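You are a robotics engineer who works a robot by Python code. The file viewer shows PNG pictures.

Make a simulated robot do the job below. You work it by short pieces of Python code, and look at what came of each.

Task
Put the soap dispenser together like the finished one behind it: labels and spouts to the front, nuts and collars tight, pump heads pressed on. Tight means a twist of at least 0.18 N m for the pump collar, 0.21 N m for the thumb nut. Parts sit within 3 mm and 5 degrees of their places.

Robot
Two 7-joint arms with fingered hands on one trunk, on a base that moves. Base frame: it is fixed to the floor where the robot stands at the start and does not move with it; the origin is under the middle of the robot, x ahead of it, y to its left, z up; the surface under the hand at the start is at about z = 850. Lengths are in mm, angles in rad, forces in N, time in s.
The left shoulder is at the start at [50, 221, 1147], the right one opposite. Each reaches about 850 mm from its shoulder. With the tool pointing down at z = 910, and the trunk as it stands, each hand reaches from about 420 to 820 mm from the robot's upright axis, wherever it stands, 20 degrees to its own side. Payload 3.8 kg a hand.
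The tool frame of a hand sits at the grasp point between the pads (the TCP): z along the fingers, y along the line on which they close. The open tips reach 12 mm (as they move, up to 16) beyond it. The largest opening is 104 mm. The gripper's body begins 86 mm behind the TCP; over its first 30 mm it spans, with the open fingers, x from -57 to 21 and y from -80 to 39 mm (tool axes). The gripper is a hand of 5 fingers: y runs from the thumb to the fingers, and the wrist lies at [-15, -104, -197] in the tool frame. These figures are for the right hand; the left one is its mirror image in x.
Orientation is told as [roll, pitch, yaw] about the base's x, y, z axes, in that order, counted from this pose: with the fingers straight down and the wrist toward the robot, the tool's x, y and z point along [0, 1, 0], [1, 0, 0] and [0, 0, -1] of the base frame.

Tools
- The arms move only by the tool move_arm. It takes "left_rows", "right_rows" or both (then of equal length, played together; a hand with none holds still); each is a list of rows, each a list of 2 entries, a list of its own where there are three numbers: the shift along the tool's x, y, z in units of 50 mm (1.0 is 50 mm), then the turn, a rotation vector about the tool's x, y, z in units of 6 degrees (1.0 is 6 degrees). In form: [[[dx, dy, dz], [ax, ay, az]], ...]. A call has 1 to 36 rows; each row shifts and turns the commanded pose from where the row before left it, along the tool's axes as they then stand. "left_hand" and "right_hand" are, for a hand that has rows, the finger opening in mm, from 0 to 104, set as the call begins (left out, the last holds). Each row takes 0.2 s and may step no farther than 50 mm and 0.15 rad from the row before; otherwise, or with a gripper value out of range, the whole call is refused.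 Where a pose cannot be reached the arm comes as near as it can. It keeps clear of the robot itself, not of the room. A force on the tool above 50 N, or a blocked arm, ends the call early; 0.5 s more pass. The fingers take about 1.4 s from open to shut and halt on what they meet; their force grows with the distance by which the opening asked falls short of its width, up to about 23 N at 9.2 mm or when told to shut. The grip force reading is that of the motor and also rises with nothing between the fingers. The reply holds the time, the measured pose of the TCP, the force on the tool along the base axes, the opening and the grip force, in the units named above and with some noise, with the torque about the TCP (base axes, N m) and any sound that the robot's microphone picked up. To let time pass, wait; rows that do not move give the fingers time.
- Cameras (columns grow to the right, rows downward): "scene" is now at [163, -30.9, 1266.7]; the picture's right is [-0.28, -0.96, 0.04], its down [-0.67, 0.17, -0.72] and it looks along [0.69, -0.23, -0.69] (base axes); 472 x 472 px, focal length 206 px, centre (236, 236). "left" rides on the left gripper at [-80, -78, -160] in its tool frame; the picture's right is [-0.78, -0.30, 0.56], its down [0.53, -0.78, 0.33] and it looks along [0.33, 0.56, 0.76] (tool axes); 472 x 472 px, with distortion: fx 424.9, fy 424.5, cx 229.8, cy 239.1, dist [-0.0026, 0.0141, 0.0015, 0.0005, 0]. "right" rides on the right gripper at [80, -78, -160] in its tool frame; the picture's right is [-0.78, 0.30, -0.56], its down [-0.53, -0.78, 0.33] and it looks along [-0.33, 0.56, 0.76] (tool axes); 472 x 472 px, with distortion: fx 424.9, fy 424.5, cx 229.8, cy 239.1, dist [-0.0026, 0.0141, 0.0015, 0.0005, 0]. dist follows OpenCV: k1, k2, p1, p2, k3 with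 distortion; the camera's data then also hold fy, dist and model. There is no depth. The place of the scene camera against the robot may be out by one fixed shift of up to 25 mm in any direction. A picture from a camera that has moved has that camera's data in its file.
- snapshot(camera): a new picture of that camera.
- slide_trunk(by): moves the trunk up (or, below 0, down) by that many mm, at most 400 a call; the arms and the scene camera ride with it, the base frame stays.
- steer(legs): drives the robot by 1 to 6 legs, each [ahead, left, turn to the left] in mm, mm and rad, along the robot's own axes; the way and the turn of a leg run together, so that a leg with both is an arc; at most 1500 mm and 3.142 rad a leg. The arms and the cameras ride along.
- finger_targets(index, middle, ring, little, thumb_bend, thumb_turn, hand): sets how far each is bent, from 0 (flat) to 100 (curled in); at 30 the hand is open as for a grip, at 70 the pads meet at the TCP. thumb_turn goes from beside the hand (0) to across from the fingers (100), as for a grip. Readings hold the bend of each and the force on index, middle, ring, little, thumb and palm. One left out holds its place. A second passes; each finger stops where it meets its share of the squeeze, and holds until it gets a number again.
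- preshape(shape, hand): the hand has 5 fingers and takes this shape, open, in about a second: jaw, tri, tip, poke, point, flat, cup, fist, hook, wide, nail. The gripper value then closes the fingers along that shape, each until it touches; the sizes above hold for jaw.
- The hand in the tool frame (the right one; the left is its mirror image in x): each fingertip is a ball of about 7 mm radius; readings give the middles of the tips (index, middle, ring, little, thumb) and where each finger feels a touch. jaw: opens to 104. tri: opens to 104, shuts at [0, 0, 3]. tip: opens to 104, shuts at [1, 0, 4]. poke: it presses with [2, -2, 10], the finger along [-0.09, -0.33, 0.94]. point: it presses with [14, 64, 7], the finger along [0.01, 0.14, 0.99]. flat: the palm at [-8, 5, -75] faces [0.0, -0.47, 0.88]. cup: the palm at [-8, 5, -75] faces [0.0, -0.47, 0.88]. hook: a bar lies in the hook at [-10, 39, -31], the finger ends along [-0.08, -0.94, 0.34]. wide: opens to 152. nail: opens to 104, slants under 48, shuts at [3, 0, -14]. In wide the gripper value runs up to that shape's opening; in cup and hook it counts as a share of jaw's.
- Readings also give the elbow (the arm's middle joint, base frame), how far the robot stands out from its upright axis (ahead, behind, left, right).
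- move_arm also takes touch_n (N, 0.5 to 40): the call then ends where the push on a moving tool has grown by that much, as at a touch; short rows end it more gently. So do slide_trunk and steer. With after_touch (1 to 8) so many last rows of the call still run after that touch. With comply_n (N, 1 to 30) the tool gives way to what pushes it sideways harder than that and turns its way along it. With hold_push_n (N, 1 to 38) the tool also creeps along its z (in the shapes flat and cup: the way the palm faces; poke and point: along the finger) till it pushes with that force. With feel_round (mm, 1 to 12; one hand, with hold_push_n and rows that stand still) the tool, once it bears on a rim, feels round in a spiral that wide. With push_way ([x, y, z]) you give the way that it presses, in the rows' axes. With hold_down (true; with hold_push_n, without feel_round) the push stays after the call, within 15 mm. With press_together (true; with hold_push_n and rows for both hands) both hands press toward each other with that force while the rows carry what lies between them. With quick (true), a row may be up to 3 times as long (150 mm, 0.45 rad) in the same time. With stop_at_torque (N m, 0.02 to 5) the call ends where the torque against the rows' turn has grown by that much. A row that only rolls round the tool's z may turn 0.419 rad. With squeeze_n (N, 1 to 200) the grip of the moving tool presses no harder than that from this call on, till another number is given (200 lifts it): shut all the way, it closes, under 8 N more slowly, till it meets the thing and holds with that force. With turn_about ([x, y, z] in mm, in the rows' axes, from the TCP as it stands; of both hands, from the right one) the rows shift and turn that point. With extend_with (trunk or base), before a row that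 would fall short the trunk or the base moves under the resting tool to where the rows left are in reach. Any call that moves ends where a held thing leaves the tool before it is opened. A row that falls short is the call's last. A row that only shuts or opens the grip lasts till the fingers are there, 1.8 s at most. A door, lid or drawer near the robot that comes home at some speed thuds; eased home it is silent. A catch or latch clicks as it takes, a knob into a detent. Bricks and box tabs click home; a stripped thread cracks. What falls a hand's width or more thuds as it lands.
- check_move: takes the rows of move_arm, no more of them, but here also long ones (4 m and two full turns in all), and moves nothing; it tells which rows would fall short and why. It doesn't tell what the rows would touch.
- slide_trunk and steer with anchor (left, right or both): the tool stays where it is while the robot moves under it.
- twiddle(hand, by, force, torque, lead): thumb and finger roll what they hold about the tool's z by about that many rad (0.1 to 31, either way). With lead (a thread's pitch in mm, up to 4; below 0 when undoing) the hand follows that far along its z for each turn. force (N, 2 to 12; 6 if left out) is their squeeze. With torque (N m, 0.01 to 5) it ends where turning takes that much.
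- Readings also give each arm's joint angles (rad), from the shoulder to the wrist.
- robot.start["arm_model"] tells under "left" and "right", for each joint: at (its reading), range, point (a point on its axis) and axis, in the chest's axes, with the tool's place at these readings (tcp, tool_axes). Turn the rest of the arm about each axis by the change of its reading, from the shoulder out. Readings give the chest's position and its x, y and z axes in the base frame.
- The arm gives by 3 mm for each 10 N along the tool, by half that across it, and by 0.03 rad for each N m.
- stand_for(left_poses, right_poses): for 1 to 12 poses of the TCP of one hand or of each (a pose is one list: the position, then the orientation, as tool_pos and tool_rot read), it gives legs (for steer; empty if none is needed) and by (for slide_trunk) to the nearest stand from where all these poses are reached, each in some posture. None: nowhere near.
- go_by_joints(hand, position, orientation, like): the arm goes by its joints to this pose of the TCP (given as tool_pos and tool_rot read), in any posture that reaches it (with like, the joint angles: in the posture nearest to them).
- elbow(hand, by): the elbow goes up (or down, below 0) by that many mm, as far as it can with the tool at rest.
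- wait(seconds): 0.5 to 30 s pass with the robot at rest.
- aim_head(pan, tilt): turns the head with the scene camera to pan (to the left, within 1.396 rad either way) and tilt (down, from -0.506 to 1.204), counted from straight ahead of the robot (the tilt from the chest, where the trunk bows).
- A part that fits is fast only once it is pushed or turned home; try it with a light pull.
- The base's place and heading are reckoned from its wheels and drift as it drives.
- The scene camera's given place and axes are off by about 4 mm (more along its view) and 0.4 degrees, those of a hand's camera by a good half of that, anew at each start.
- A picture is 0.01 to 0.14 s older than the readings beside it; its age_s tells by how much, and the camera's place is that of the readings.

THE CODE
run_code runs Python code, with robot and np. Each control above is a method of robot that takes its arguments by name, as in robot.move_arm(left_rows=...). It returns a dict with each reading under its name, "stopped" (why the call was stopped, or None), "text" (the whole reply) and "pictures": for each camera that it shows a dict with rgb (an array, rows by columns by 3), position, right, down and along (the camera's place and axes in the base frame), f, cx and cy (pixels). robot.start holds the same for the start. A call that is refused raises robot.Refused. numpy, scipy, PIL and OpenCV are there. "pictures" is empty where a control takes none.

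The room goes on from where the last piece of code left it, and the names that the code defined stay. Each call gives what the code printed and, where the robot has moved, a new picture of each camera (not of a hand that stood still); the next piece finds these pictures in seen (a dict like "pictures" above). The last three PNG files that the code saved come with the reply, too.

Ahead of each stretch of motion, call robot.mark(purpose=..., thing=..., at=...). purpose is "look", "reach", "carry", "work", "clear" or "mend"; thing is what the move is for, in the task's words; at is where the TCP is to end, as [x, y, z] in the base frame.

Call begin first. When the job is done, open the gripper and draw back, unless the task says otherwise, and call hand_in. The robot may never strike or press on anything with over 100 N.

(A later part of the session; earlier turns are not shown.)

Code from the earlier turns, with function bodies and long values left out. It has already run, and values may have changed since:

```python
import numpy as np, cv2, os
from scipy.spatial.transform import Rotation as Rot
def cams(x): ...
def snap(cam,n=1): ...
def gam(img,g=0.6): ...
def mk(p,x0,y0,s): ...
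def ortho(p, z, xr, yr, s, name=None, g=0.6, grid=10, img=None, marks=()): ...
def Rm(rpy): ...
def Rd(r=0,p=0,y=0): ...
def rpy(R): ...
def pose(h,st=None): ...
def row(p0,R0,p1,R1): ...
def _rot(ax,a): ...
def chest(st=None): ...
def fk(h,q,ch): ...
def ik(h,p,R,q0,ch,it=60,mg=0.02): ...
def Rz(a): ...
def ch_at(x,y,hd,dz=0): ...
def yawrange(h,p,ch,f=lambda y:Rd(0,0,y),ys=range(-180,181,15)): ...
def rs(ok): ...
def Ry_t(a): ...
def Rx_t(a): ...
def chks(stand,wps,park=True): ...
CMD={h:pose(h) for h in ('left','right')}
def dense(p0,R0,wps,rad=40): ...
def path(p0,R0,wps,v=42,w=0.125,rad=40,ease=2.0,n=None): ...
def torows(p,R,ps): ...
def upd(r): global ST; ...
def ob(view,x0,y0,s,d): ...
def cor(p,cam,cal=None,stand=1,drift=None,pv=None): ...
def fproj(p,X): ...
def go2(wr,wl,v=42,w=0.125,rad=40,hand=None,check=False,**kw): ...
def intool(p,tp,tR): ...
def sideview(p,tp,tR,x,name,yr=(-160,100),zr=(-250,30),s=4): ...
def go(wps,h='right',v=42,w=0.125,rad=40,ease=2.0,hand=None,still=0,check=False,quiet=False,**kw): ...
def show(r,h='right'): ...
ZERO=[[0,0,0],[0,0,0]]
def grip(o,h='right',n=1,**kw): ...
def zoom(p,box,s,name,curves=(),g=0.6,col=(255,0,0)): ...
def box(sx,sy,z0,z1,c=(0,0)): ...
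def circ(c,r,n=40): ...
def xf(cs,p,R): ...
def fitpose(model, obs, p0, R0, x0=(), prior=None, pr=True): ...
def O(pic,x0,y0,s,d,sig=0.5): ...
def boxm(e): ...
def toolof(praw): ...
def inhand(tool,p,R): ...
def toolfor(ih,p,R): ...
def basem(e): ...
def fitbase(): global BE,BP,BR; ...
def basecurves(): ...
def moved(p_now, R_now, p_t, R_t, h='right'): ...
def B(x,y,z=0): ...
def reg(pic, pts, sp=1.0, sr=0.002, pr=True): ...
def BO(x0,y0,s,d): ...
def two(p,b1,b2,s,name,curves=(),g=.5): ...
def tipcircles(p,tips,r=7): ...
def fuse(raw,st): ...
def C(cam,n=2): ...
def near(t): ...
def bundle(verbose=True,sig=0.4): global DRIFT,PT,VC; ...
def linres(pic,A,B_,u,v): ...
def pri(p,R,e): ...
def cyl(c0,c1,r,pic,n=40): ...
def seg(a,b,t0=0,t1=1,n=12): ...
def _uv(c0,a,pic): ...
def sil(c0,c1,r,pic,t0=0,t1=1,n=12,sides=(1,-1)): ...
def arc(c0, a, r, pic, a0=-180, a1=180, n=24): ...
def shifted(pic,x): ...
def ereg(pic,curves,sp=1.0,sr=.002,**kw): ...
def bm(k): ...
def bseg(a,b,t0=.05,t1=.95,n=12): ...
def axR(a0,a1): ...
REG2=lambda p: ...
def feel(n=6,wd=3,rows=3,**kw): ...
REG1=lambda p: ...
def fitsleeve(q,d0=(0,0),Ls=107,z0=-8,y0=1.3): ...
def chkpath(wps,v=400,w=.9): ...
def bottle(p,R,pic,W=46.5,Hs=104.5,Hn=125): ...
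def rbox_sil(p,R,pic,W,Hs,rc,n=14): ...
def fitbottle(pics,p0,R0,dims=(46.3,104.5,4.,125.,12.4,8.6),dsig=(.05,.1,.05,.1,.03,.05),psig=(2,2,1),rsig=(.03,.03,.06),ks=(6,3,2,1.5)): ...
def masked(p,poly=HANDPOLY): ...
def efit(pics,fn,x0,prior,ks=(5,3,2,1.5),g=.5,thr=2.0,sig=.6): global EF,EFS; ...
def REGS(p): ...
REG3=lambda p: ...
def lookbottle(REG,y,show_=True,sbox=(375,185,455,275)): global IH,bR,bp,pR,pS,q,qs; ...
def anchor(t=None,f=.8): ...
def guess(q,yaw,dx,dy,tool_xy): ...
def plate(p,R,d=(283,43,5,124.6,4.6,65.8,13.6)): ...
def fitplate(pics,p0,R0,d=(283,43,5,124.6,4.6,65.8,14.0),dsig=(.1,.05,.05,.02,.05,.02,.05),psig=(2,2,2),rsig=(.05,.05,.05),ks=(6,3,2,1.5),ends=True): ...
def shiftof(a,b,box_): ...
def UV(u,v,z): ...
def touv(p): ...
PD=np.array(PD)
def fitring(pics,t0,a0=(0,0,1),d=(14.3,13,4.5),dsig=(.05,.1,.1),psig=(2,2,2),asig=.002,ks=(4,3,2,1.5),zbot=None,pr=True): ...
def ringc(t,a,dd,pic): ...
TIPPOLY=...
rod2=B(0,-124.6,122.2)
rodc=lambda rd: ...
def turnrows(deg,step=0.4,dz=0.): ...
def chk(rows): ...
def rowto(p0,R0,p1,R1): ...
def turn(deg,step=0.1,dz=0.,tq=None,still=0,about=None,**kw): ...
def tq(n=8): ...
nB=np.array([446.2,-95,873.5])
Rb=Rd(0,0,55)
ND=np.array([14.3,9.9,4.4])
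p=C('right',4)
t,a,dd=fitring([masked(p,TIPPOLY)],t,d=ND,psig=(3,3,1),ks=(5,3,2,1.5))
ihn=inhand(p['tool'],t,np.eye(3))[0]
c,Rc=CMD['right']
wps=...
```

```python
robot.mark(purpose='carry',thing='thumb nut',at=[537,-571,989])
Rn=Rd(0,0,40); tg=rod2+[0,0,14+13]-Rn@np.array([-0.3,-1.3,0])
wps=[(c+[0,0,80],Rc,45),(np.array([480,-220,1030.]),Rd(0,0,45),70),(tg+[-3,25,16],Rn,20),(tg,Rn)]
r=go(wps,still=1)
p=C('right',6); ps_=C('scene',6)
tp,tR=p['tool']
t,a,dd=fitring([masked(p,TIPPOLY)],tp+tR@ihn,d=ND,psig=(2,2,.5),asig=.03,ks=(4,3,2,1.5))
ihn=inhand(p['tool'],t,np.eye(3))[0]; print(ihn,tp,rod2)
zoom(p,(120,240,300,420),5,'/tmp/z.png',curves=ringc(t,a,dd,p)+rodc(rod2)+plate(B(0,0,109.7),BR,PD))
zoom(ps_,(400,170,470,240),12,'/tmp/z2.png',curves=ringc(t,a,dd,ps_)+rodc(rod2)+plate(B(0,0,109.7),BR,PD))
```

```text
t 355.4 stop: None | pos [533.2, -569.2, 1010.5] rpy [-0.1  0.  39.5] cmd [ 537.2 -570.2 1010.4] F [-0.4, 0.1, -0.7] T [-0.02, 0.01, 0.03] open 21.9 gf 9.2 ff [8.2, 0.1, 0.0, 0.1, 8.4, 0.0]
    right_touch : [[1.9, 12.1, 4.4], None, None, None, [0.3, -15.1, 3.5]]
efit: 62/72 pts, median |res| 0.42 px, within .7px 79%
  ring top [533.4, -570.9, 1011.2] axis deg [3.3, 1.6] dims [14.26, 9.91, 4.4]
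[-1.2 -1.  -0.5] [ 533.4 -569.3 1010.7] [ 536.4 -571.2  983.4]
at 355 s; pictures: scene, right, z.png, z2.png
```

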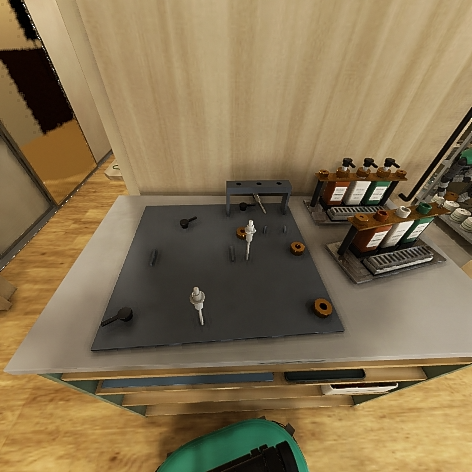

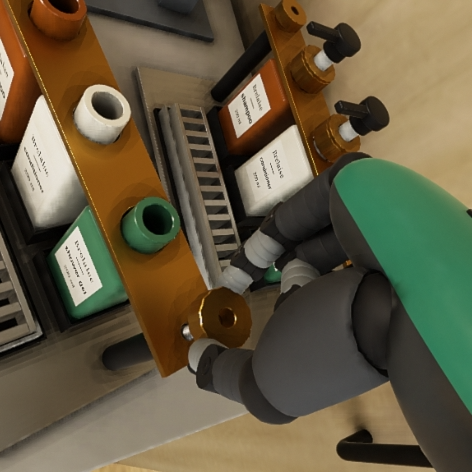

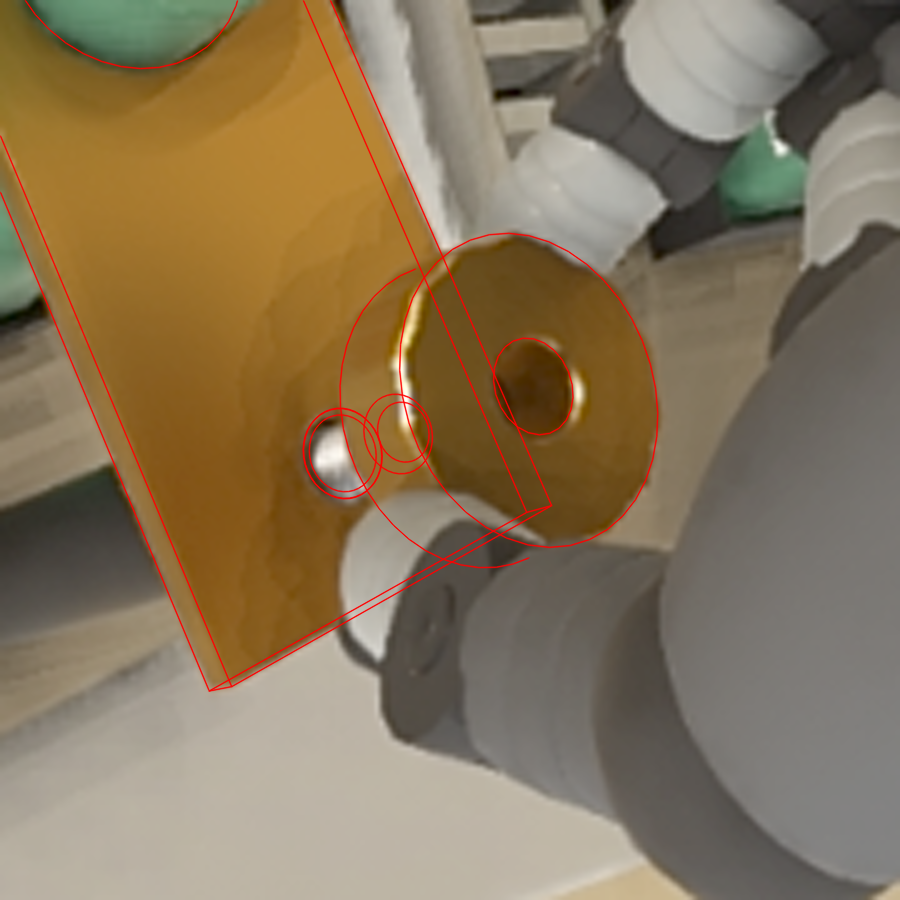

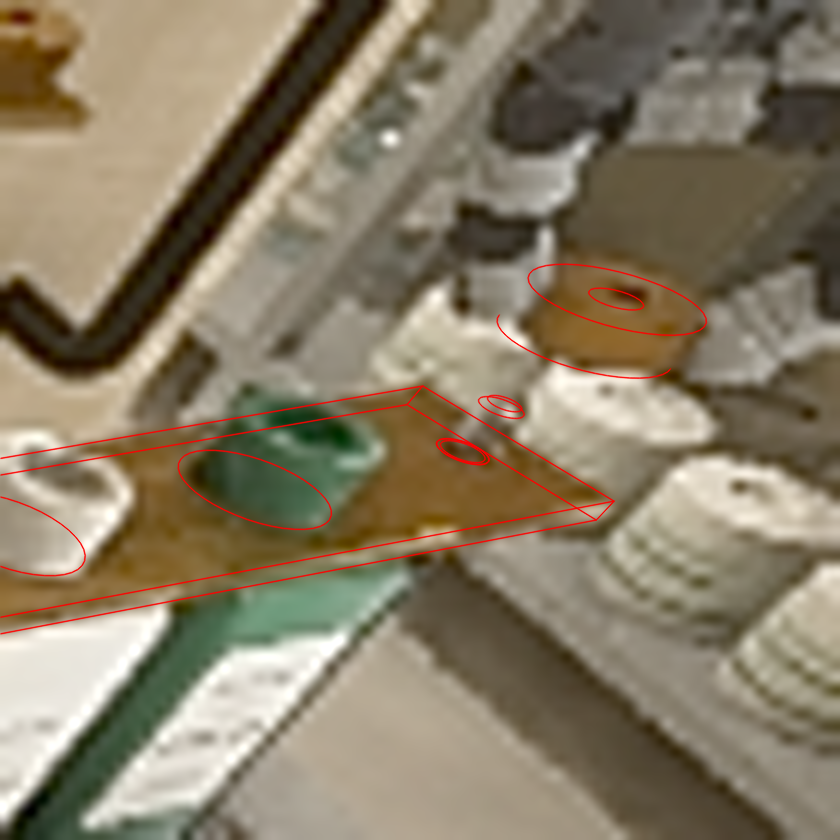

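```python
tp0=pose('right')[0]; want=tp0[:2]+[2.9,-0.8]
c,Rc=CMD['right']
r=go([(c+[2.9,-0.8,-11],Rc)],v=4)
e=want-pose('right')[0][:2]; print('err',e)
c,Rc=CMD['right']; e=np.r_[e*0.9,0] if np.linalg.norm(e)>0.6 else np.zeros(3)
r=go([(c+e+[0,0,-1.5],Rc),(c+e+[0,0,-16],Rc)],v=2.5,rad=1,touch_n=2.5)
p=C('right',6)
tp,tR=p['tool']
t,a,dd=fitring([masked(p,TIPPOLY)],tp+tR@ihn,d=ND,psig=(2,2,.5),asig=.03,ks=(4,3,2,1.5))
ihn=inhand(p['tool'],t,np.eye(3))[0]; print(ihn,tp,rod2)
zoom(p,(120,240,300,420),5,'/tmp/z.png',curves=ringc(t,a,dd,p)+rodc(rod2)+plate(B(0,0,109.7),BR,PD))
```

```text
t 356.5 stop: None | pos [536.6, -570.9, 999.3] rpy [-0.3  0.1 39.6] cmd [ 540.1 -571.   999.4] F [-0.9, -0.4, -1.4] T [0.02, -0.02, -0.03] open 21.9 gf 8.9 ff [8.3, 0.0, 0.0, 0.0, 8.2, 0.1]
    right_touch : [[1.4, 12.1, 3.9], None, None, None, [0.3, -15.5, 3.0]]
err [-0.5  0.9]
t 358.5 stop: stopped in row 8 (right hand): the force on the tool changed by as much as was asked; the commanded pose now lies on the row's line, as far along as the tool got | pos [536.0, -569.2, 988.5] rpy [-0.3  0.  39.6] cmd [ 539.6 -570.2  988.5] F [3.2, 0.4, 0.4] T [-0.01, -0.01, -0.01] open 21.8 gf 8.7 ff [9.2, 0.0, 0.0, 0.1, 7.9, 0.0]
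    right_touch : [[-0.2, 12.4, 4.0], None, None, None, [-0.8, -14.8, 3.5]]
efit: 60/72 pts, median |res| 0.31 px, within .7px 88%
  ring top [536.6, -571.9, 989.2] axis deg [0.6, 1.0] dims [14.29, 9.91, 4.34]
[-1.9 -1.  -0.4] [ 536.1 -569.8  988.8] [ 536.4 -571.2  983.4]
at 359 s; pictures: scene, right, z.png
```

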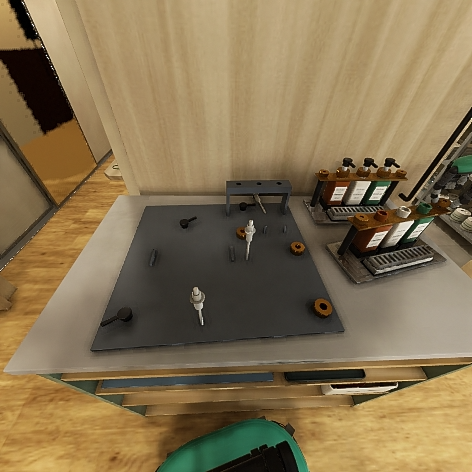

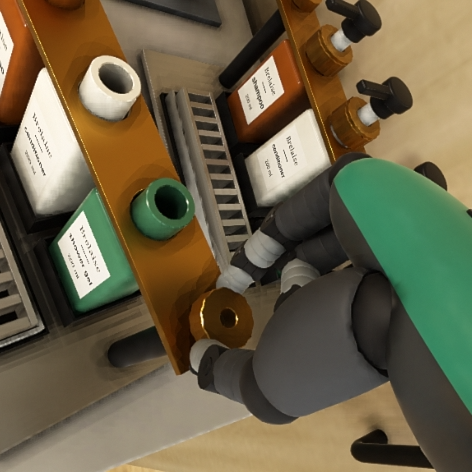

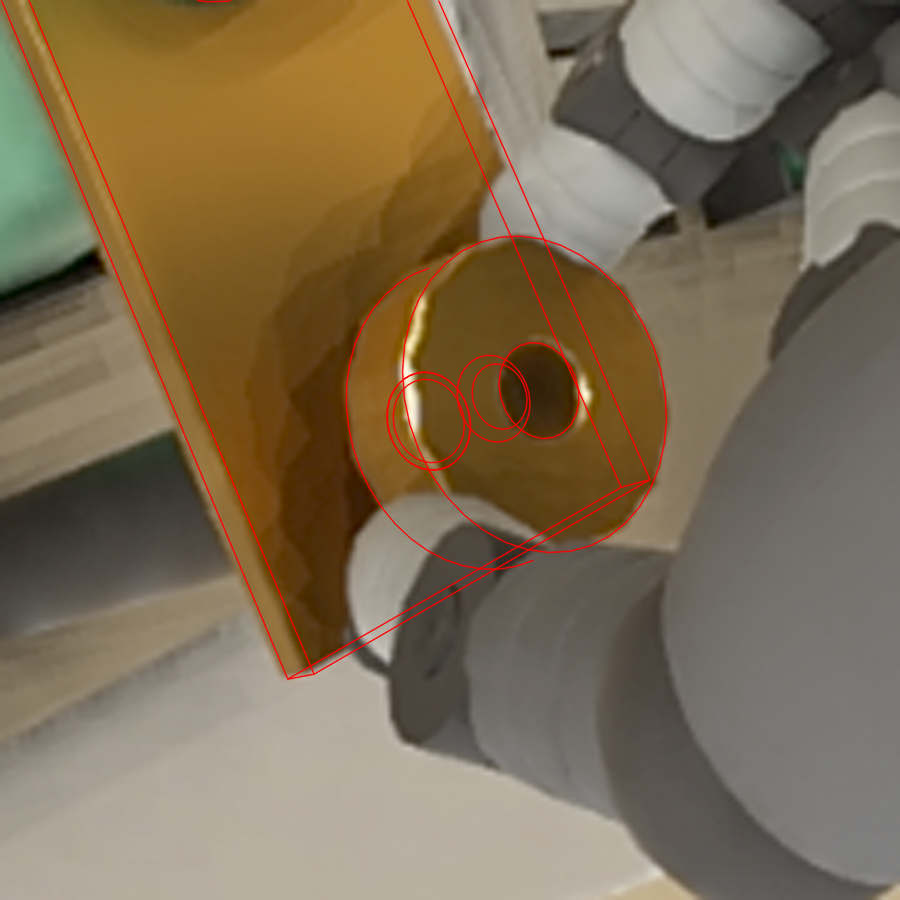

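```python
robot.mark(purpose='work',thing='thumb nut',at=[536.5,-571.5,984])
def spin(yaw1,cen1,ih=(0,-1,0),step=0.4,ease=1.5,still=0,quiet=False,blend=1.0,**kw):
    # roll about the vertical through the point ih of the tool; that point goes to cen1 (commanded frame)
    p0,R0=CMD['right']; ih=np.array(ih,float); y0=np.degrees(np.arctan2(R0[1,1],R0[0,1]))
    y0=YAW[0]+((y0-YAW[0]+180)%360-180); D=np.radians(yaw1-y0); T=abs(D)/step
    N=max(1,int(np.ceil(T+(ease if T>1 else 0)))); k=np.arange(N)+.5
    vel=np.minimum(1,np.minimum(k,N-k)/max(ease,1e-6)) if N>2 else np.ones(N); cs=np.cumsum(vel)/vel.sum()
    c0=p0+R0@ih; cen1=np.array(cen1,float); ps=[]
    for s in cs:
        R=R0@Rot.from_euler('z',-D*s).as_matrix(); sb=min(1,s/blend)
        cc=np.r_[c0[:2]+(cen1[:2]-c0[:2])*sb,c0[2]+(cen1[2]-c0[2])*s]; ps.append((cc-R@ih,R))
    rows=torows(p0,R0,ps)
    for q in rows: q[1]=[0,0,float(q[1][2])]
    rows+=[ZERO]*still
    if 'hand' in kw: kw['right_hand']=kw.pop('hand')
    r=upd(robot.move_arm(right_rows=rows,**kw)); pm,Rm_=pose('right')
    CMD['right']=(pm,Rm_) if (r['stopped'] or 'comply_n' in kw) else ps[-1]
    ym=np.degrees(np.arctan2(Rm_[1,1],Rm_[0,1])); mid=(y0+yaw1)/2; YAW[0]=mid+((ym-mid+180)%360-180)
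    if not quiet: show(r); print('    centre seen by arm',np.round(pm+Rm_@ih,1),'yaw',round(YAW[0],1))
    return r
YAW=[40.]
try:
    r=spin(-55,[537.0,-571.6,987.8],ih=(-1.5,-1,0),step=0.25,blend=0.5,stop_at_torque=0.2)
except robot.Refused as e: print(e)
```

```text
t 360.8 stop: None | pos [537.7, -570.7, 988.6] rpy [  0.   -0.1 -55.5] cmd [ 538.8 -571.6  987.8] F [3.6, -1.0, 1.0] T [0.0, -0.04, 0.04] open 22.1 gf 9.1 ff [9.6, 0.1, 0.0, 0.0, 7.9, 0.1]
    right_touch : [[-0.1, 14.1, 3.1], None, None, None, [1.0, -13.6, 3.3]]
    centre seen by arm [ 535.9 -570.7  988.6] yaw -55.5
at 361 s; pictures: scene, right
```

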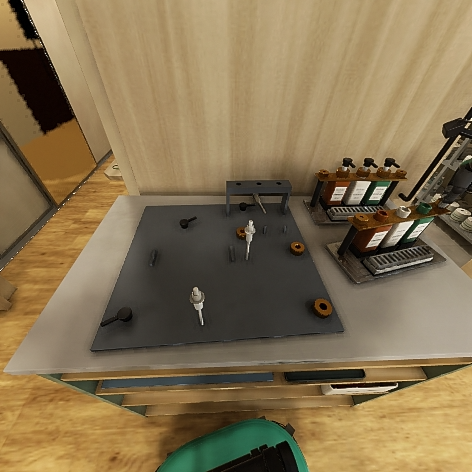

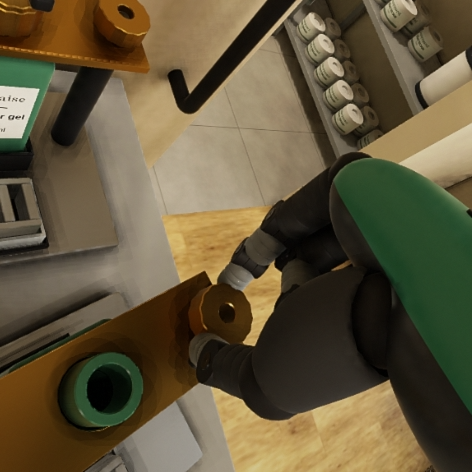

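```python
CEN=np.array([538.6,-572.0,987.3])
r=spin(-150,CEN,ih=(-1.0,-0.7,0),step=0.33,blend=0.4,stop_at_torque=0.15)
def nutz(z0):
    p=C('right',3); tp,tR=p['tool']
    t,a,dd=fitring([masked(p,TIPPOLY)],np.r_[(tp+tR@[0,-1,0])[:2],z0],d=ND,psig=(2,2,1.5),asig=.002,ks=(4,3,2,1.5),pr=False)
    print('   nut top',t.round(1),'in tool',inhand(p['tool'],t,np.eye(3))[0]); return t,p
t,p=nutz(988.5)
if not r['stopped']:
    r=grip(38,n=1)
    r=spin(25,CEN+[0.5,0,-0.2],ih=(0,-1,0),step=0.41,ease=1)
    r=grip(0,n=1,squeeze_n=9)
    t,p=nutz(t[2])
```

```text
t 362.9 stop: None | pos [537.9, -572.2, 987.7] rpy [   0.3   -0.1 -150.8] cmd [ 538.5 -573.2  987.3] F [1.4, -1.7, 1.7] T [-0.02, -0.01, 0.01] open 22.1 gf 9.0 ff [9.0, 0.0, 0.0, 0.0, 9.0, 0.0]
    right_touch : [[0.0, 12.0, 4.4], None, None, None, [-0.7, -14.4, 2.5]]
    centre seen by arm [ 538.  -571.   987.7] yaw -150.8
efit: 62/72 pts, median |res| 0.45 px, within .7px 69%
   nut top [ 536.7 -571.1  986.4] in tool [-1.8  0.5  2.1]
t 364.4 stop: None | pos [534.9, -573.1, 986.9] rpy [   0.2   -0.1 -150.6] cmd [ 538.5 -573.2  987.3] F [0.6, 0.3, -0.1] T [0.0, 0.01, 0.02] open 38.0 gf 0.1 ff [0.0, 0.0, 0.0, 0.0, 0.0, 0.1]
    left_mean force : [0.07, -0.04, 0.05]
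    right_mean force : [0.67, -0.6, 0.62]
    tips [[0.4, 26.0, 3.4], [-8.8, -3.7, -47.6], [-24.6, -6.7, -55.4], [-35.9, -8.4, -63.3], [-0.1, -26.2, 2.2]]
t 366.9 stop: None | pos [537.3, -570.3, 989.7] rpy [-0.2 -0.1 24.6] cmd [ 540.  -571.6  987.1] F [0.0, 0.1, 0.6] T [0.01, -0.04, -0.03] open 38.4 gf 0.0 ff [0.0, 0.1, 0.0, 0.0, 0.1, 0.1]
    centre seen by arm [ 536.4 -570.7  989.7] yaw 24.6
t 368.4 stop: None | pos [536.4, -570.9, 988.1] rpy [-0.2  0.  24.5] cmd [ 540.  -571.6  987.1] F [-2.1, -0.2, 0.2] T [0.0, 0.01, 0.03] open 23.8 gf 9.2 ff [7.5, 0.1, 0.1, 0.0, 8.9, 0.0]
    left_mean force : [0.13, -0.28, -0.09]
    right_mean force : [-0.71, -0.21, -0.1]
    right_touch : [[0.0, 12.7, 3.8], None, None, None, [0.5, -14.0, 4.3]]
    tips [[-0.1, 17.8, 3.9], [-7.6, -2.4, -52.5], [-24.8, -6.7, -60.4], [-36.0, -6.7, -65.5], [0.3, -18.6, 3.3]]
efit: 58/72 pts, median |res| 0.23 px, within .7px 88%
   nut top [ 537.1 -572.9  987.9] in tool [-1.6  0.3  0.7]
at 368 s; pictures: scene, right
```

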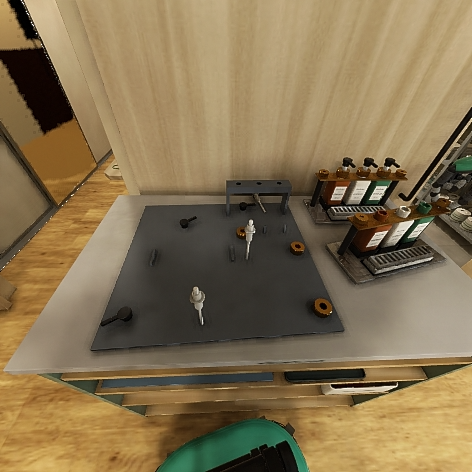

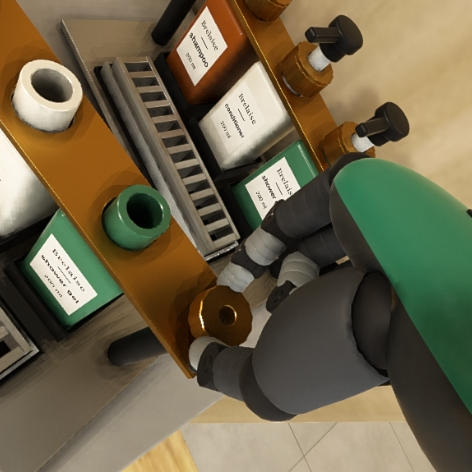

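```python
def strokes(n,cen,z,y0,y1,dz,op,ihs=(-0.5,-0.6,0),sq=9,meas=None,off0=(0,0),tqs=0.13,step=0.38):
    # the hand is shut on the part at yaw y0; turn to y1, open, turn back, shut ... until the torque grows
    for i in range(n):
        z-=dz
        r=spin(y1,np.r_[cen[:2],z],ih=ihs,step=step,blend=0.35,stop_at_torque=tqs)
        if r['stopped']: return r,z
        r=grip(op,n=1)
        r=spin(y0,np.r_[cen[:2]+off0,z],ih=ihs,step=0.41,ease=1,quiet=True)
        r=grip(0,n=1,squeeze_n=sq)
        if meas: meas(z)
    return r,z
r,z=strokes(2,np.array([538.3,-572.0]),986.4,25,-150,1.0,38,meas=lambda z:nutz(z+0.5),off0=np.array([0.7,-0.5]))
```

```text
t 370.9 stop: None | pos [536.4, -571.9, 987.9] rpy [   0.3   -0.2 -150.7] cmd [ 538.  -572.7  985.4] F [3.9, -1.0, 4.1] T [-0.02, -0.03, 0.0] open 22.1 gf 8.2 ff [7.7, 0.1, 0.0, 0.0, 10.9, 0.1]
    right_touch : [[1.9, 12.5, 3.8], None, None, None, [2.3, -13.4, 2.4]]
    centre seen by arm [ 536.7 -571.2  987.9] yaw -150.7
t 372.8 stop: None | pos [534.3, -572.3, 988.6] rpy [   0.3   -0.2 -150.7] cmd [ 538.  -572.7  985.4] F [0.2, 0.2, -0.8] T [-0.03, -0.01, 0.02] open 38.0 gf 0.1 ff [0.0, 0.0, 0.1, 0.0, 0.0, 0.1]
    left_mean force : [-0.04, 0.04, -0.07]
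    right_mean force : [1.14, -0.62, 0.49]
    tips [[-0.3, 25.5, 4.5], [-8.7, -4.5, -49.0], [-25.3, -6.2, -57.3], [-37.6, -8.2, -62.8], [0.5, -27.3, 2.4]]
t 376.7 stop: None | pos [536.2, -571.5, 985.0] rpy [-0.2 -0.1 24.6] cmd [ 539.3 -571.8  985.4] F [-0.5, -0.3, -0.3] T [-0.02, 0.03, -0.01] open 22.9 gf 8.7 ff [8.0, 0.0, 0.1, 0.0, 8.9, 0.0]
    left_mean force : [0.01, 0.17, -0.11]
    right_mean force : [-0.34, -0.23, 0.05]
    right_touch : [[0.3, 12.6, 3.6], None, None, None, [0.9, -13.6, 3.3]]
    tips [[1.2, 18.4, 4.3], [-8.9, -4.5, -50.9], [-25.1, -7.0, -60.2], [-36.4, -8.2, -66.2], [-0.6, -19.3, 2.8]]
efit: 64/72 pts, median |res| 0.23 px, within .7px 89%
   nut top [ 537.2 -572.7  987.2] in tool [-1.7  0.4 -1.7]
t 379.2 stop: None | pos [535.7, -571.8, 985.3] rpy [   0.2   -0.3 -150.7] cmd [ 538.  -572.7  984.4] F [4.5, -2.2, -0.7] T [-0.03, -0.02, 0.04] open 24.0 gf 9.0 ff [7.9, 0.0, 0.1, 0.0, 9.6, 0.1]
    right_touch : [[1.2, 13.0, 3.6], None, None, None, [1.8, -14.3, 3.3]]
    centre seen by arm [ 536.  -571.1  985.3] yaw -150.7
t 381.6 stop: None | pos [535.8, -571.7, 985.5] rpy [   0.3   -0.2 -150.9] cmd [ 538.  -572.7  984.4] F [0.8, 0.3, 0.2] T [-0.02, 0.0, 0.01] open 38.1 gf 0.0 ff [0.0, 0.1, 0.0, 0.1, 0.0, 0.1]
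    left_mean force : [0.01, 0.02, 0.2]
    right_mean force : [0.05, -0.21, -0.05]
    tips [[0.2, 26.5, 3.8], [-8.5, -4.2, -47.3], [-24.8, -5.9, -58.2], [-37.0, -8.1, -64.3], [0.0, -27.2, 3.2]]
t 385.4 stop: None | pos [537.3, -571.4, 984.4] rpy [-0.1  0.  24.7] cmd [ 539.3 -571.8  984.4] F [0.2, -0.9, 0.0] T [0.0, -0.01, 0.01] open 24.2 gf 8.9 ff [7.6, 0.0, 0.1, 0.0, 8.0, 0.0]
    left_mean force : [0.03, -0.22, 0.09]
    right_mean force : [-0.31, 0.26, 0.26]
    right_touch : [[-1.0, 13.3, 3.5], None, None, None, [1.0, -14.0, 2.9]]
    tips [[-0.1, 18.2, 3.9], [-8.3, -3.6, -53.5], [-24.2, -7.4, -59.9], [-36.6, -7.9, -65.4], [-0.3, -19.9, 2.8]]
efit: 64/72 pts, median |res| 0.25 px, within .7px 89%
   nut top [ 537.8 -572.3  986.3] in tool [-1.4  0.  -1.1]
at 385 s; pictures: scene
```

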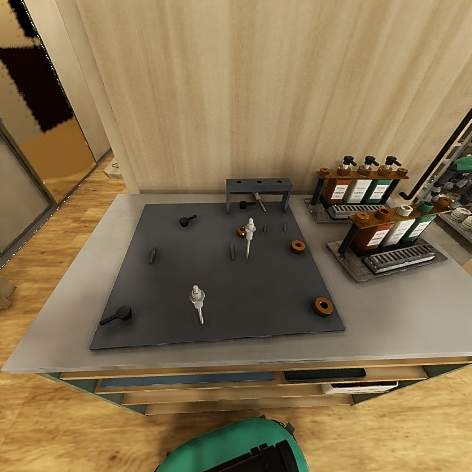

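```python
r,z=strokes(4,np.array([539.6,-572.6]),984.6,25,-150,0.6,38,meas=lambda z:nutz(z+1.5),off0=np.array([-0.5,0.0]))
```

```text
t 388.0 stop: None | pos [537.6, -573.5, 987.1] rpy [   0.1   -0.2 -150.2] cmd [ 539.3 -573.3  984. ] F [-0.5, -1.3, 0.4] T [-0.03, 0.03, 0.04] open 23.0 gf 8.9 ff [8.4, 0.0, 0.1, 0.0, 7.5, 0.1]
    right_touch : [[-1.3, 13.5, 5.3], None, None, None, [1.3, -13.0, 3.9]]
    centre seen by arm [ 537.9 -572.8  987.1] yaw -150.2
t 389.5 stop: None | pos [536.8, -572.4, 985.6] rpy [   0.    -0.2 -150.2] cmd [ 539.3 -573.3  984. ] F [0.2, -0.1, 1.0] T [0.02, -0.01, 0.05] open 37.3 gf 0.0 ff [0.1, 0.0, 0.1, 0.0, 0.0, 0.0]
    left_mean force : [-0.21, 0.09, -0.03]
    right_mean force : [-0.11, -0.39, 0.15]
    tips [[0.1, 26.0, 4.7], [-9.4, -4.4, -48.0], [-25.0, -6.0, -57.8], [-37.5, -8.2, -63.8], [0.3, -27.3, 3.3]]
t 393.3 stop: None | pos [537.8, -570.5, 985.8] rpy [-0.3  0.  24.7] cmd [ 539.4 -571.9  984. ] F [0.1, 0.8, -0.3] T [0.01, -0.04, 0.05] open 23.8 gf 6.8 ff [6.8, 0.1, 0.0, 0.0, 6.5, 0.0]
    left_mean force : [0.04, -0.02, -0.1]
    right_mean force : [-0.17, -0.09, -0.1]
    right_touch : [[-0.8, 12.5, 4.7], None, None, None, [1.3, -14.4, 3.0]]
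    tips [[0.8, 16.6, 4.3], [-7.5, -3.4, -53.0], [-25.5, -6.9, -60.8], [-35.3, -8.7, -65.9], [0.2, -21.0, 3.3]]
efit: 62/72 pts, median |res| 0.24 px, within .7px 85%
   nut top [ 537.8 -572.3  985.8] in tool [-1.2 -0.3 -0. ]
t 395.9 stop: None | pos [536.3, -572.0, 985.5] rpy [   0.2    0.1 -150.1] cmd [ 539.3 -573.3  983.4] F [1.0, -1.8, 3.2] T [-0.02, -0.01, 0.06] open 22.3 gf 8.7 ff [9.1, 0.0, 0.0, 0.0, 9.0, 0.0]
    right_touch : [[-0.9, 13.2, 3.3], None, None, None, [1.2, -14.7, 2.9]]
    centre seen by arm [ 536.6 -571.3  985.5] yaw -150.1
t 397.4 stop: None | pos [536.1, -572.5, 985.4] rpy [   0.1    0.  -150.1] cmd [ 539.3 -573.3  983.4] F [1.0, 0.2, 0.5] T [-0.02, 0.01, 0.0] open 38.0 gf 0.1 ff [0.1, 0.0, 0.0, 0.0, 0.0, 0.1]
    left_mean force : [0.24, 0.2, 0.06]
    right_mean force : [-0.18, -0.49, -0.27]
    tips [[0.1, 25.8, 3.6], [-8.6, -4.3, -48.5], [-24.9, -5.4, -58.5], [-36.9, -7.4, -64.1], [-0.3, -27.4, 2.8]]
t 401.9 stop: None | pos [536.8, -570.0, 985.6] rpy [-0.3  0.  24.8] cmd [ 539.4 -571.9  983.4] F [1.7, 3.0, -0.2] T [-0.01, 0.0, 0.01] open 24.3 gf 9.0 ff [7.5, 0.0, 0.0, 0.1, 4.9, 0.1]
    left_mean force : [0.06, -0.08, -0.04]
    right_mean force : [0.44, 0.82, 0.07]
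    right_touch : [[-1.9, 13.2, 4.3], None, None, None, [-1.4, -14.7, 1.9]]
    tips [[0.1, 17.4, 3.5], [-9.4, -2.6, -57.6], [-25.4, -5.5, -63.9], [-36.5, -7.1, -69.7], [-0.2, -20.5, 2.1]]
efit: 54/72 pts, median |res| 0.19 px, within .7px 87%
   nut top [ 537.8 -572.8  985.3] in tool [-3.1 -0.2 -0. ]
t 404.4 stop: None | pos [535.1, -574.8, 982.9] rpy [   0.2    0.3 -150.6] cmd [ 539.3 -573.3  982.8] F [3.4, -6.2, 1.5] T [0.0, -0.03, 0.04] open 24.4 gf 9.2 ff [9.3, 0.1, 0.0, 0.0, 8.9, 0.0]
    right_touch : [[0.4, 11.0, 4.3], None, None, None, [-0.4, -16.4, 2.9]]
    centre seen by arm [ 535.4 -574.1  982.9] yaw -150.6
t 407.3 stop: None | pos [536.0, -575.1, 985.9] rpy [   0.2    0.1 -150.3] cmd [ 539.3 -573.3  982.8] F [-0.2, -0.3, -0.4] T [-0.01, 0.03, -0.02] open 38.2 gf 0.1 ff [0.0, 0.1, 0.0, 0.0, 0.1, 0.1]
    left_mean force : [0.18, -0.05, 0.1]
    right_mean force : [0.77, -0.26, 0.09]
    tips [[-0.3, 25.9, 4.3], [-8.8, -4.3, -47.3], [-25.0, -6.9, -54.9], [-36.5, -7.8, -61.6], [-0.1, -27.1, 3.3]]
t 411.2 stop: None | pos [537.3, -570.9, 984.7] rpy [-0.2 -0.2 24.8] cmd [ 539.4 -571.9  982.8] F [-0.1, 0.6, 0.0] T [-0.04, -0.03, 0.0] open 23.6 gf 4.7 ff [3.5, 0.0, 0.0, 0.1, 4.1, 0.1]
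    left_mean force : [0.05, -0.04, 0.05]
    right_mean force : [-0.25, 0.05, 0.09]
    right_touch : [[-1.4, 12.9, 4.3], None, None, None, [-2.1, -16.3, 2.8]]
    tips [[0.8, 17.6, 3.9], [-8.0, -4.3, -52.8], [-24.5, -7.1, -61.0], [-36.6, -8.2, -66.3], [0.2, -20.3, 3.8]]
efit: 62/72 pts, median |res| 0.23 px, within .7px 84%
   nut top [ 537.8 -573.1  984.7] in tool [-2.3 -0.5  0.2]
t 413.7 stop: None | pos [536.1, -572.2, 982.9] rpy [   0.4   -0.6 -150.5] cmd [ 539.3 -573.3  982.2] F [1.8, -6.2, 0.7] T [0.0, -0.01, 0.02] open 26.3 gf 8.7 ff [9.7, 0.0, 0.0, 0.1, 8.8, 0.0]
    right_touch : [[-1.0, 12.9, 2.5], None, None, None, [1.5, -14.9, 2.0]]
    centre seen by arm [ 536.4 -571.5  982.9] yaw -150.5
t 415.6 stop: None | pos [535.0, -573.6, 984.2] rpy [   0.4   -0.6 -150.5] cmd [ 539.3 -573.3  982.2] F [0.2, 0.3, 0.3] T [-0.02, 0.0, 0.01] open 38.7 gf 0.0 ff [0.1, 0.0, 0.0, 0.0, 0.1, 0.0]
    left_mean force : [-0.12, 0.01, 0.01]
    right_mean force : [1.03, -0.91, 0.07]
    tips [[-0.4, 25.4, 3.3], [-8.0, -3.5, -47.9], [-25.5, -8.2, -57.6], [-36.6, -8.4, -62.7], [-0.3, -27.3, 3.1]]
t 419.9 stop: None | pos [538.3, -569.1, 983.6] rpy [-0.2 -0.2 24.8] cmd [ 539.4 -571.9  982.2] F [0.0, 4.1, 0.1] T [0.0, -0.05, 0.03] open 22.7 gf 7.7 ff [6.3, 0.1, 0.1, 0.0, 5.1, 0.0]
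    left_mean force : [0.22, 0.0, -0.08]
    right_mean force : [-0.24, 0.75, 0.2]
    right_touch : [[-1.2, 12.5, 4.0], None, None, None, [-1.9, -14.9, 2.3]]
    tips [[1.7, 16.9, 4.2], [-8.5, -3.3, -55.7], [-25.0, -5.7, -63.4], [-36.1, -5.4, -67.3], [0.5, -20.7, 3.5]]
efit: 60/72 pts, median |res| 0.26 px, within .7px 92%
   nut top [ 538.  -572.7  984.4] in tool [-2.6 -1.2 -0.5]
at 420 s; pictures: scene
```

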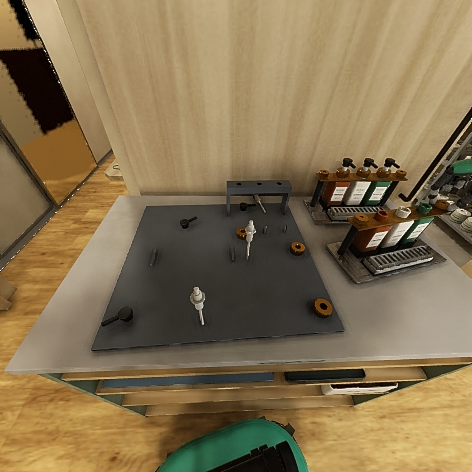

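```python
c,Rc=CMD['right']
r=go([(c+Rc@np.array([-1.6,0,0.3]),Rc)],v=3,hand=0,still=2,squeeze_n=19)
r=spin(-150,np.array([539.8,-573.6,982.0]),ih=(-0.5,-0.6,0),step=0.13,blend=0.35,stop_at_torque=0.25)
t,p=nutz(984.3)
zoom(p,(120,240,300,420),5,'/tmp/z.png',curves=ringc(t,np.array([0,0,1.]),ND,p)+plate(B(0,0,109.7),BR,PD))
```

```text
t 421.1 stop: None | pos [536.9, -571.4, 983.3] rpy [-0.2 -0.2 24.8] cmd [ 540.1 -573.3  981.9] F [-1.7, 6.4, 0.5] T [0.03, -0.03, -0.03] open 19.4 gf 18.5 ff [17.4, 0.0, 0.0, 0.0, 16.8, 0.0]
    left_mean force : [-0.34, 0.1, -0.07]
    right_mean force : [-1.75, 6.09, 0.34]
    right_touch : [[0.8, 12.2, 4.4], None, None, None, [2.0, -14.5, 3.2]]
t 426.6 stop: None | pos [538.0, -577.0, 982.7] rpy [   0.2    0.  -150.2] cmd [ 539.5 -574.3  982. ] F [3.5, -8.0, 0.1] T [0.0, -0.02, 0.06] open 19.6 gf 19.0 ff [18.8, 0.0, 0.1, 0.0, 16.7, 0.1]
    right_touch : [[-0.2, 10.8, 4.4], None, None, None, [-1.3, -14.9, 3.1]]
    centre seen by arm [ 538.3 -576.3  982.7] yaw -150.2
efit: 29/72 pts, median |res| 0.37 px, within .7px 66%
   nut top [ 537.7 -575.4  984.3] in tool [-1.5 -0.2 -1.7]
at 427 s; pictures: scene, right, z.png
```

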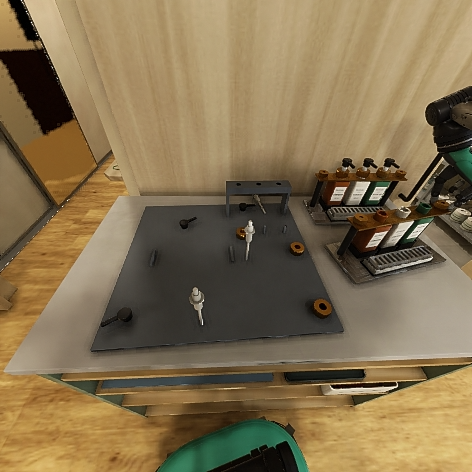

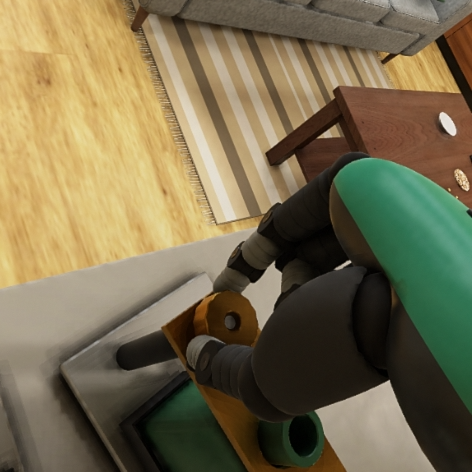

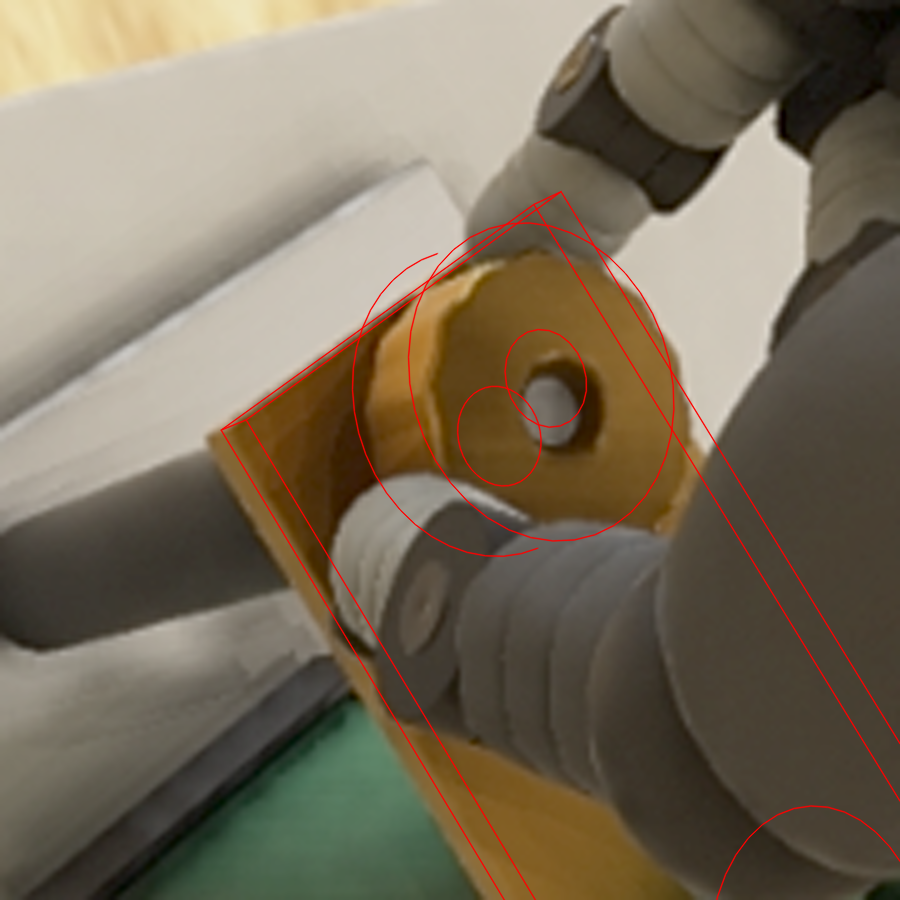

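```python
r=grip(38,n=1)
r=spin(20,np.array([539.6,-573.6,982.0]),ih=(0.3,-0.6,0),step=0.41,ease=1,still=1)
p=C('right',6); tp,tR=p['tool']
t,a,dd=fitring([masked(p,TIPPOLY)],np.array([537.5,-572.5,984.3]),d=ND,psig=(2,2,1.5),ks=(5,3,2,1.5))
ihn=inhand(p['tool'],t,np.eye(3))[0]; print(ihn)
PLM=np.array([[170,270],[215,262],[250,195],[330,150],[472,140],[472,472],[180,430],[170,330]],np.float32)
res=fitplate([masked(p,PLM)],B(0,0,109.7),BR,d=PD,psig=(1.5,1.5,1),rsig=(0.002,0.002,0.01),ks=(4,3,2,1.5))
zoom(p,(120,240,300,420),5,'/tmp/z.png',curves=ringc(t,a,dd,p)+plate(res[0],res[1],PD))
zoom(p,(0,0,330,472),2,'/tmp/z2.png',curves=plate(res[0],res[1],PD)+basecurves())
```

```text
t 429.9 stop: None | pos [537.5, -577.2, 983.5] rpy [   0.2   -0.1 -150.2] cmd [ 539.5 -574.3  982. ] F [-0.4, -0.3, 0.0] T [0.0, -0.03, -0.01] open 38.7 gf 0.1 ff [0.1, 0.0, 0.1, 0.0, 0.0, 0.1]
    left_mean force : [0.02, -0.03, -0.16]
    right_mean force : [0.67, -0.33, -0.19]
    tips [[0.1, 26.0, 4.2], [-9.2, -4.1, -48.0], [-25.2, -7.0, -54.6], [-35.5, -8.2, -61.8], [0.4, -26.6, 3.1]]
t 432.3 stop: None | pos [537.0, -571.9, 984.4] rpy [-0.2 -0.4 19.9] cmd [ 540.3 -573.7  982. ] F [0.2, -0.4, -0.3] T [0.02, 0.01, 0.02] open 39.2 gf 0.0 ff [0.0, 0.0, 0.0, 0.0, 0.1, 0.0]
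    centre seen by arm [ 536.3 -571.8  984.4] yaw 19.9
efit: 67/72 pts, median |res| 0.26 px, within .7px 85%
  ring top [536.4, -572.7, 984.3] axis deg [0.0, 0.0] dims [14.31, 9.91, 4.29]
[-0.4 -1.   0.4]
efit: 62/196 pts, median |res| 0.33 px, within .7px 79%
  plate [ 535.6 -446.3  971.7] [-0.08, -0.01, -0.34] [280.   43.4   5.  124.6   4.7  65.8  13.8]
at 432 s; pictures: scene, right, z.png, z2.png
```

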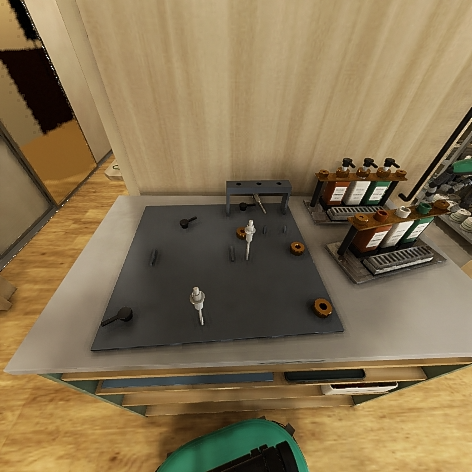

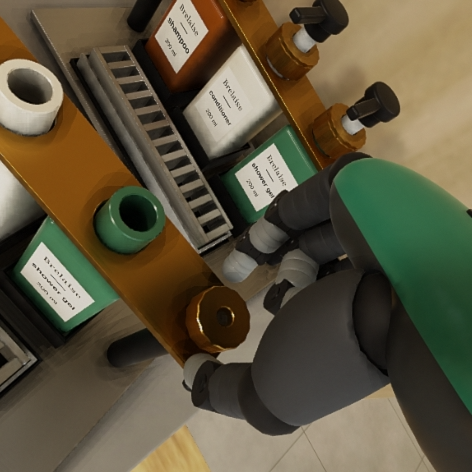

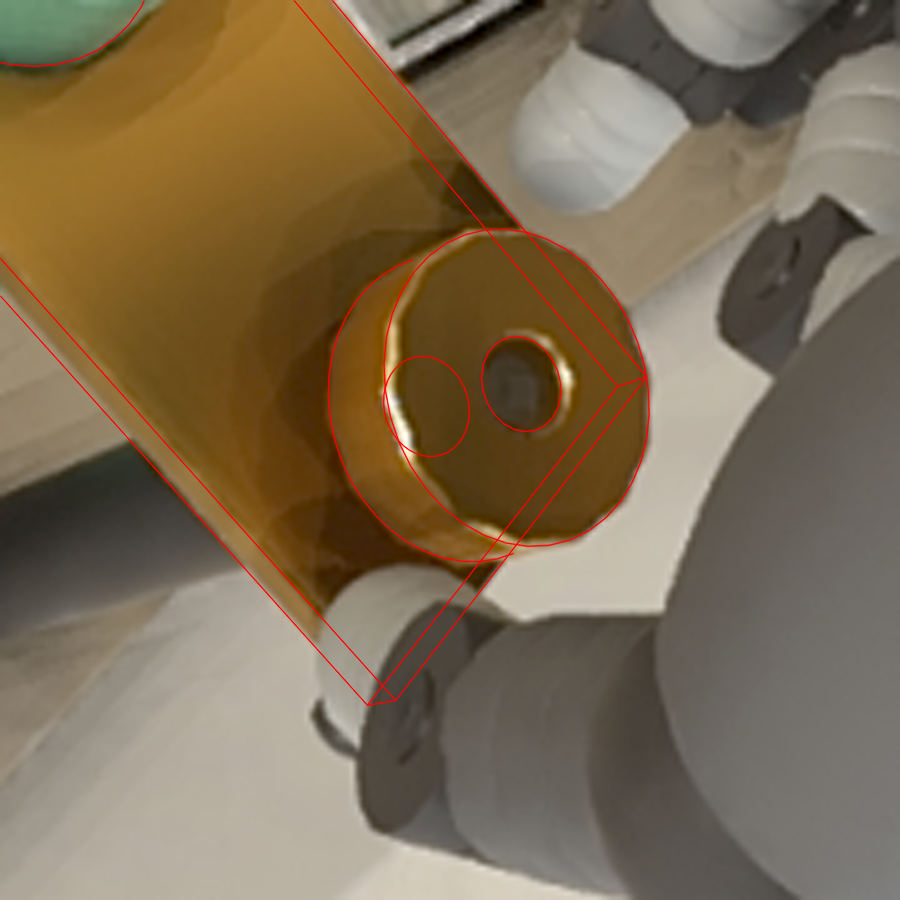

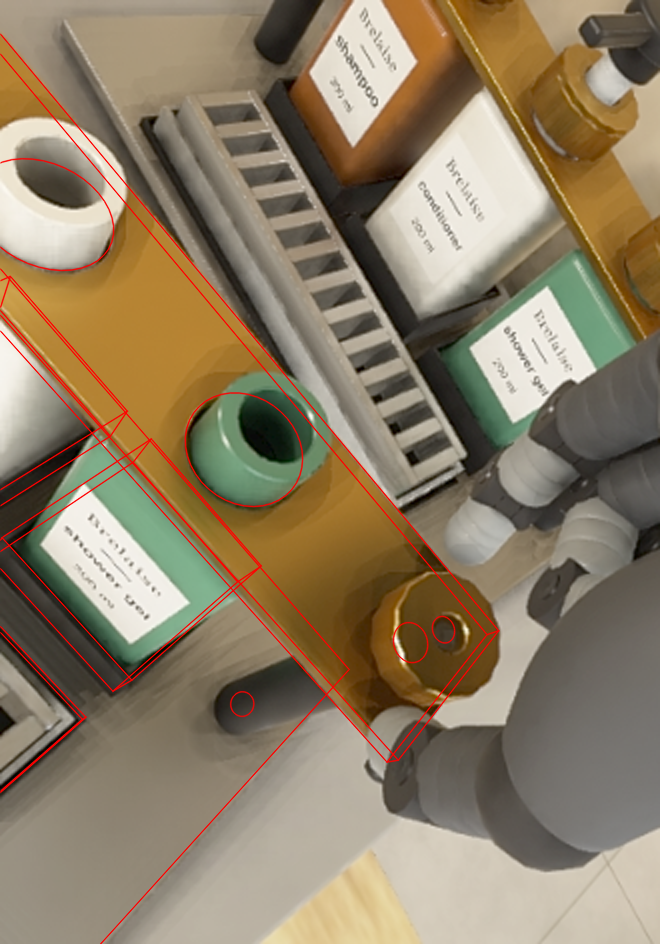

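```python
c,Rc=CMD['right']
r=go([(c+Rc@np.array([-0.6,0,0.8]),Rc)],v=3,hand=0,still=5,squeeze_n=16)
r=spin(-135,np.array([540.0,-571.8,981.6]),ih=(0.3,-0.6,0),step=0.16,blend=0.8,stop_at_torque=0.24)
t,p=nutz(984.3)
zoom(p,(120,240,300,420),5,'/tmp/z.png',curves=ringc(t,np.array([0,0,1.]),ND,p))
```

```text
t 434.6 stop: None | pos [536.4, -573.8, 981.7] rpy [-0.2 -0.3 19.8] cmd [ 540.5 -574.2  981.2] F [-0.2, -0.5, -0.6] T [-0.03, -0.01, -0.06] open 24.2 gf 15.3 ff [13.0, 0.1, 0.1, 0.1, 14.1, 0.1]
    left_mean force : [-0.08, -0.14, 0.07]
    right_mean force : [-0.16, -0.47, 0.21]
    right_touch : [[0.4, 13.3, 2.7], None, None, None, [0.1, -14.4, 3.6]]
t 438.0 stop: stopped in row 11 (right hand): the torque grew by the amount asked; the commanded pose is now the measured one | pos [535.9, -573.0, 982.9] rpy [  0.2  -0.1 -64.9] cmd [ 535.9 -573.   982.9] F [-0.9, -0.2, 0.4] T [0.0, 0.01, 0.21] open 21.6 gf 15.8 ff [15.6, 0.1, 0.0, 0.0, 15.7, 0.0]
    right_touch : [[-0.7, 12.5, 2.4], None, None, None, [-1.2, -14.1, 3.2]]
    centre seen by arm [ 535.9 -572.3  982.9] yaw -64.9
efit: 66/72 pts, median |res| 0.30 px, within .7px 91%
   nut top [ 536.1 -572.7  984.5] in tool [ 0.3 -0.3 -1.8]
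at 438 s; pictures: scene, right, z.png
```

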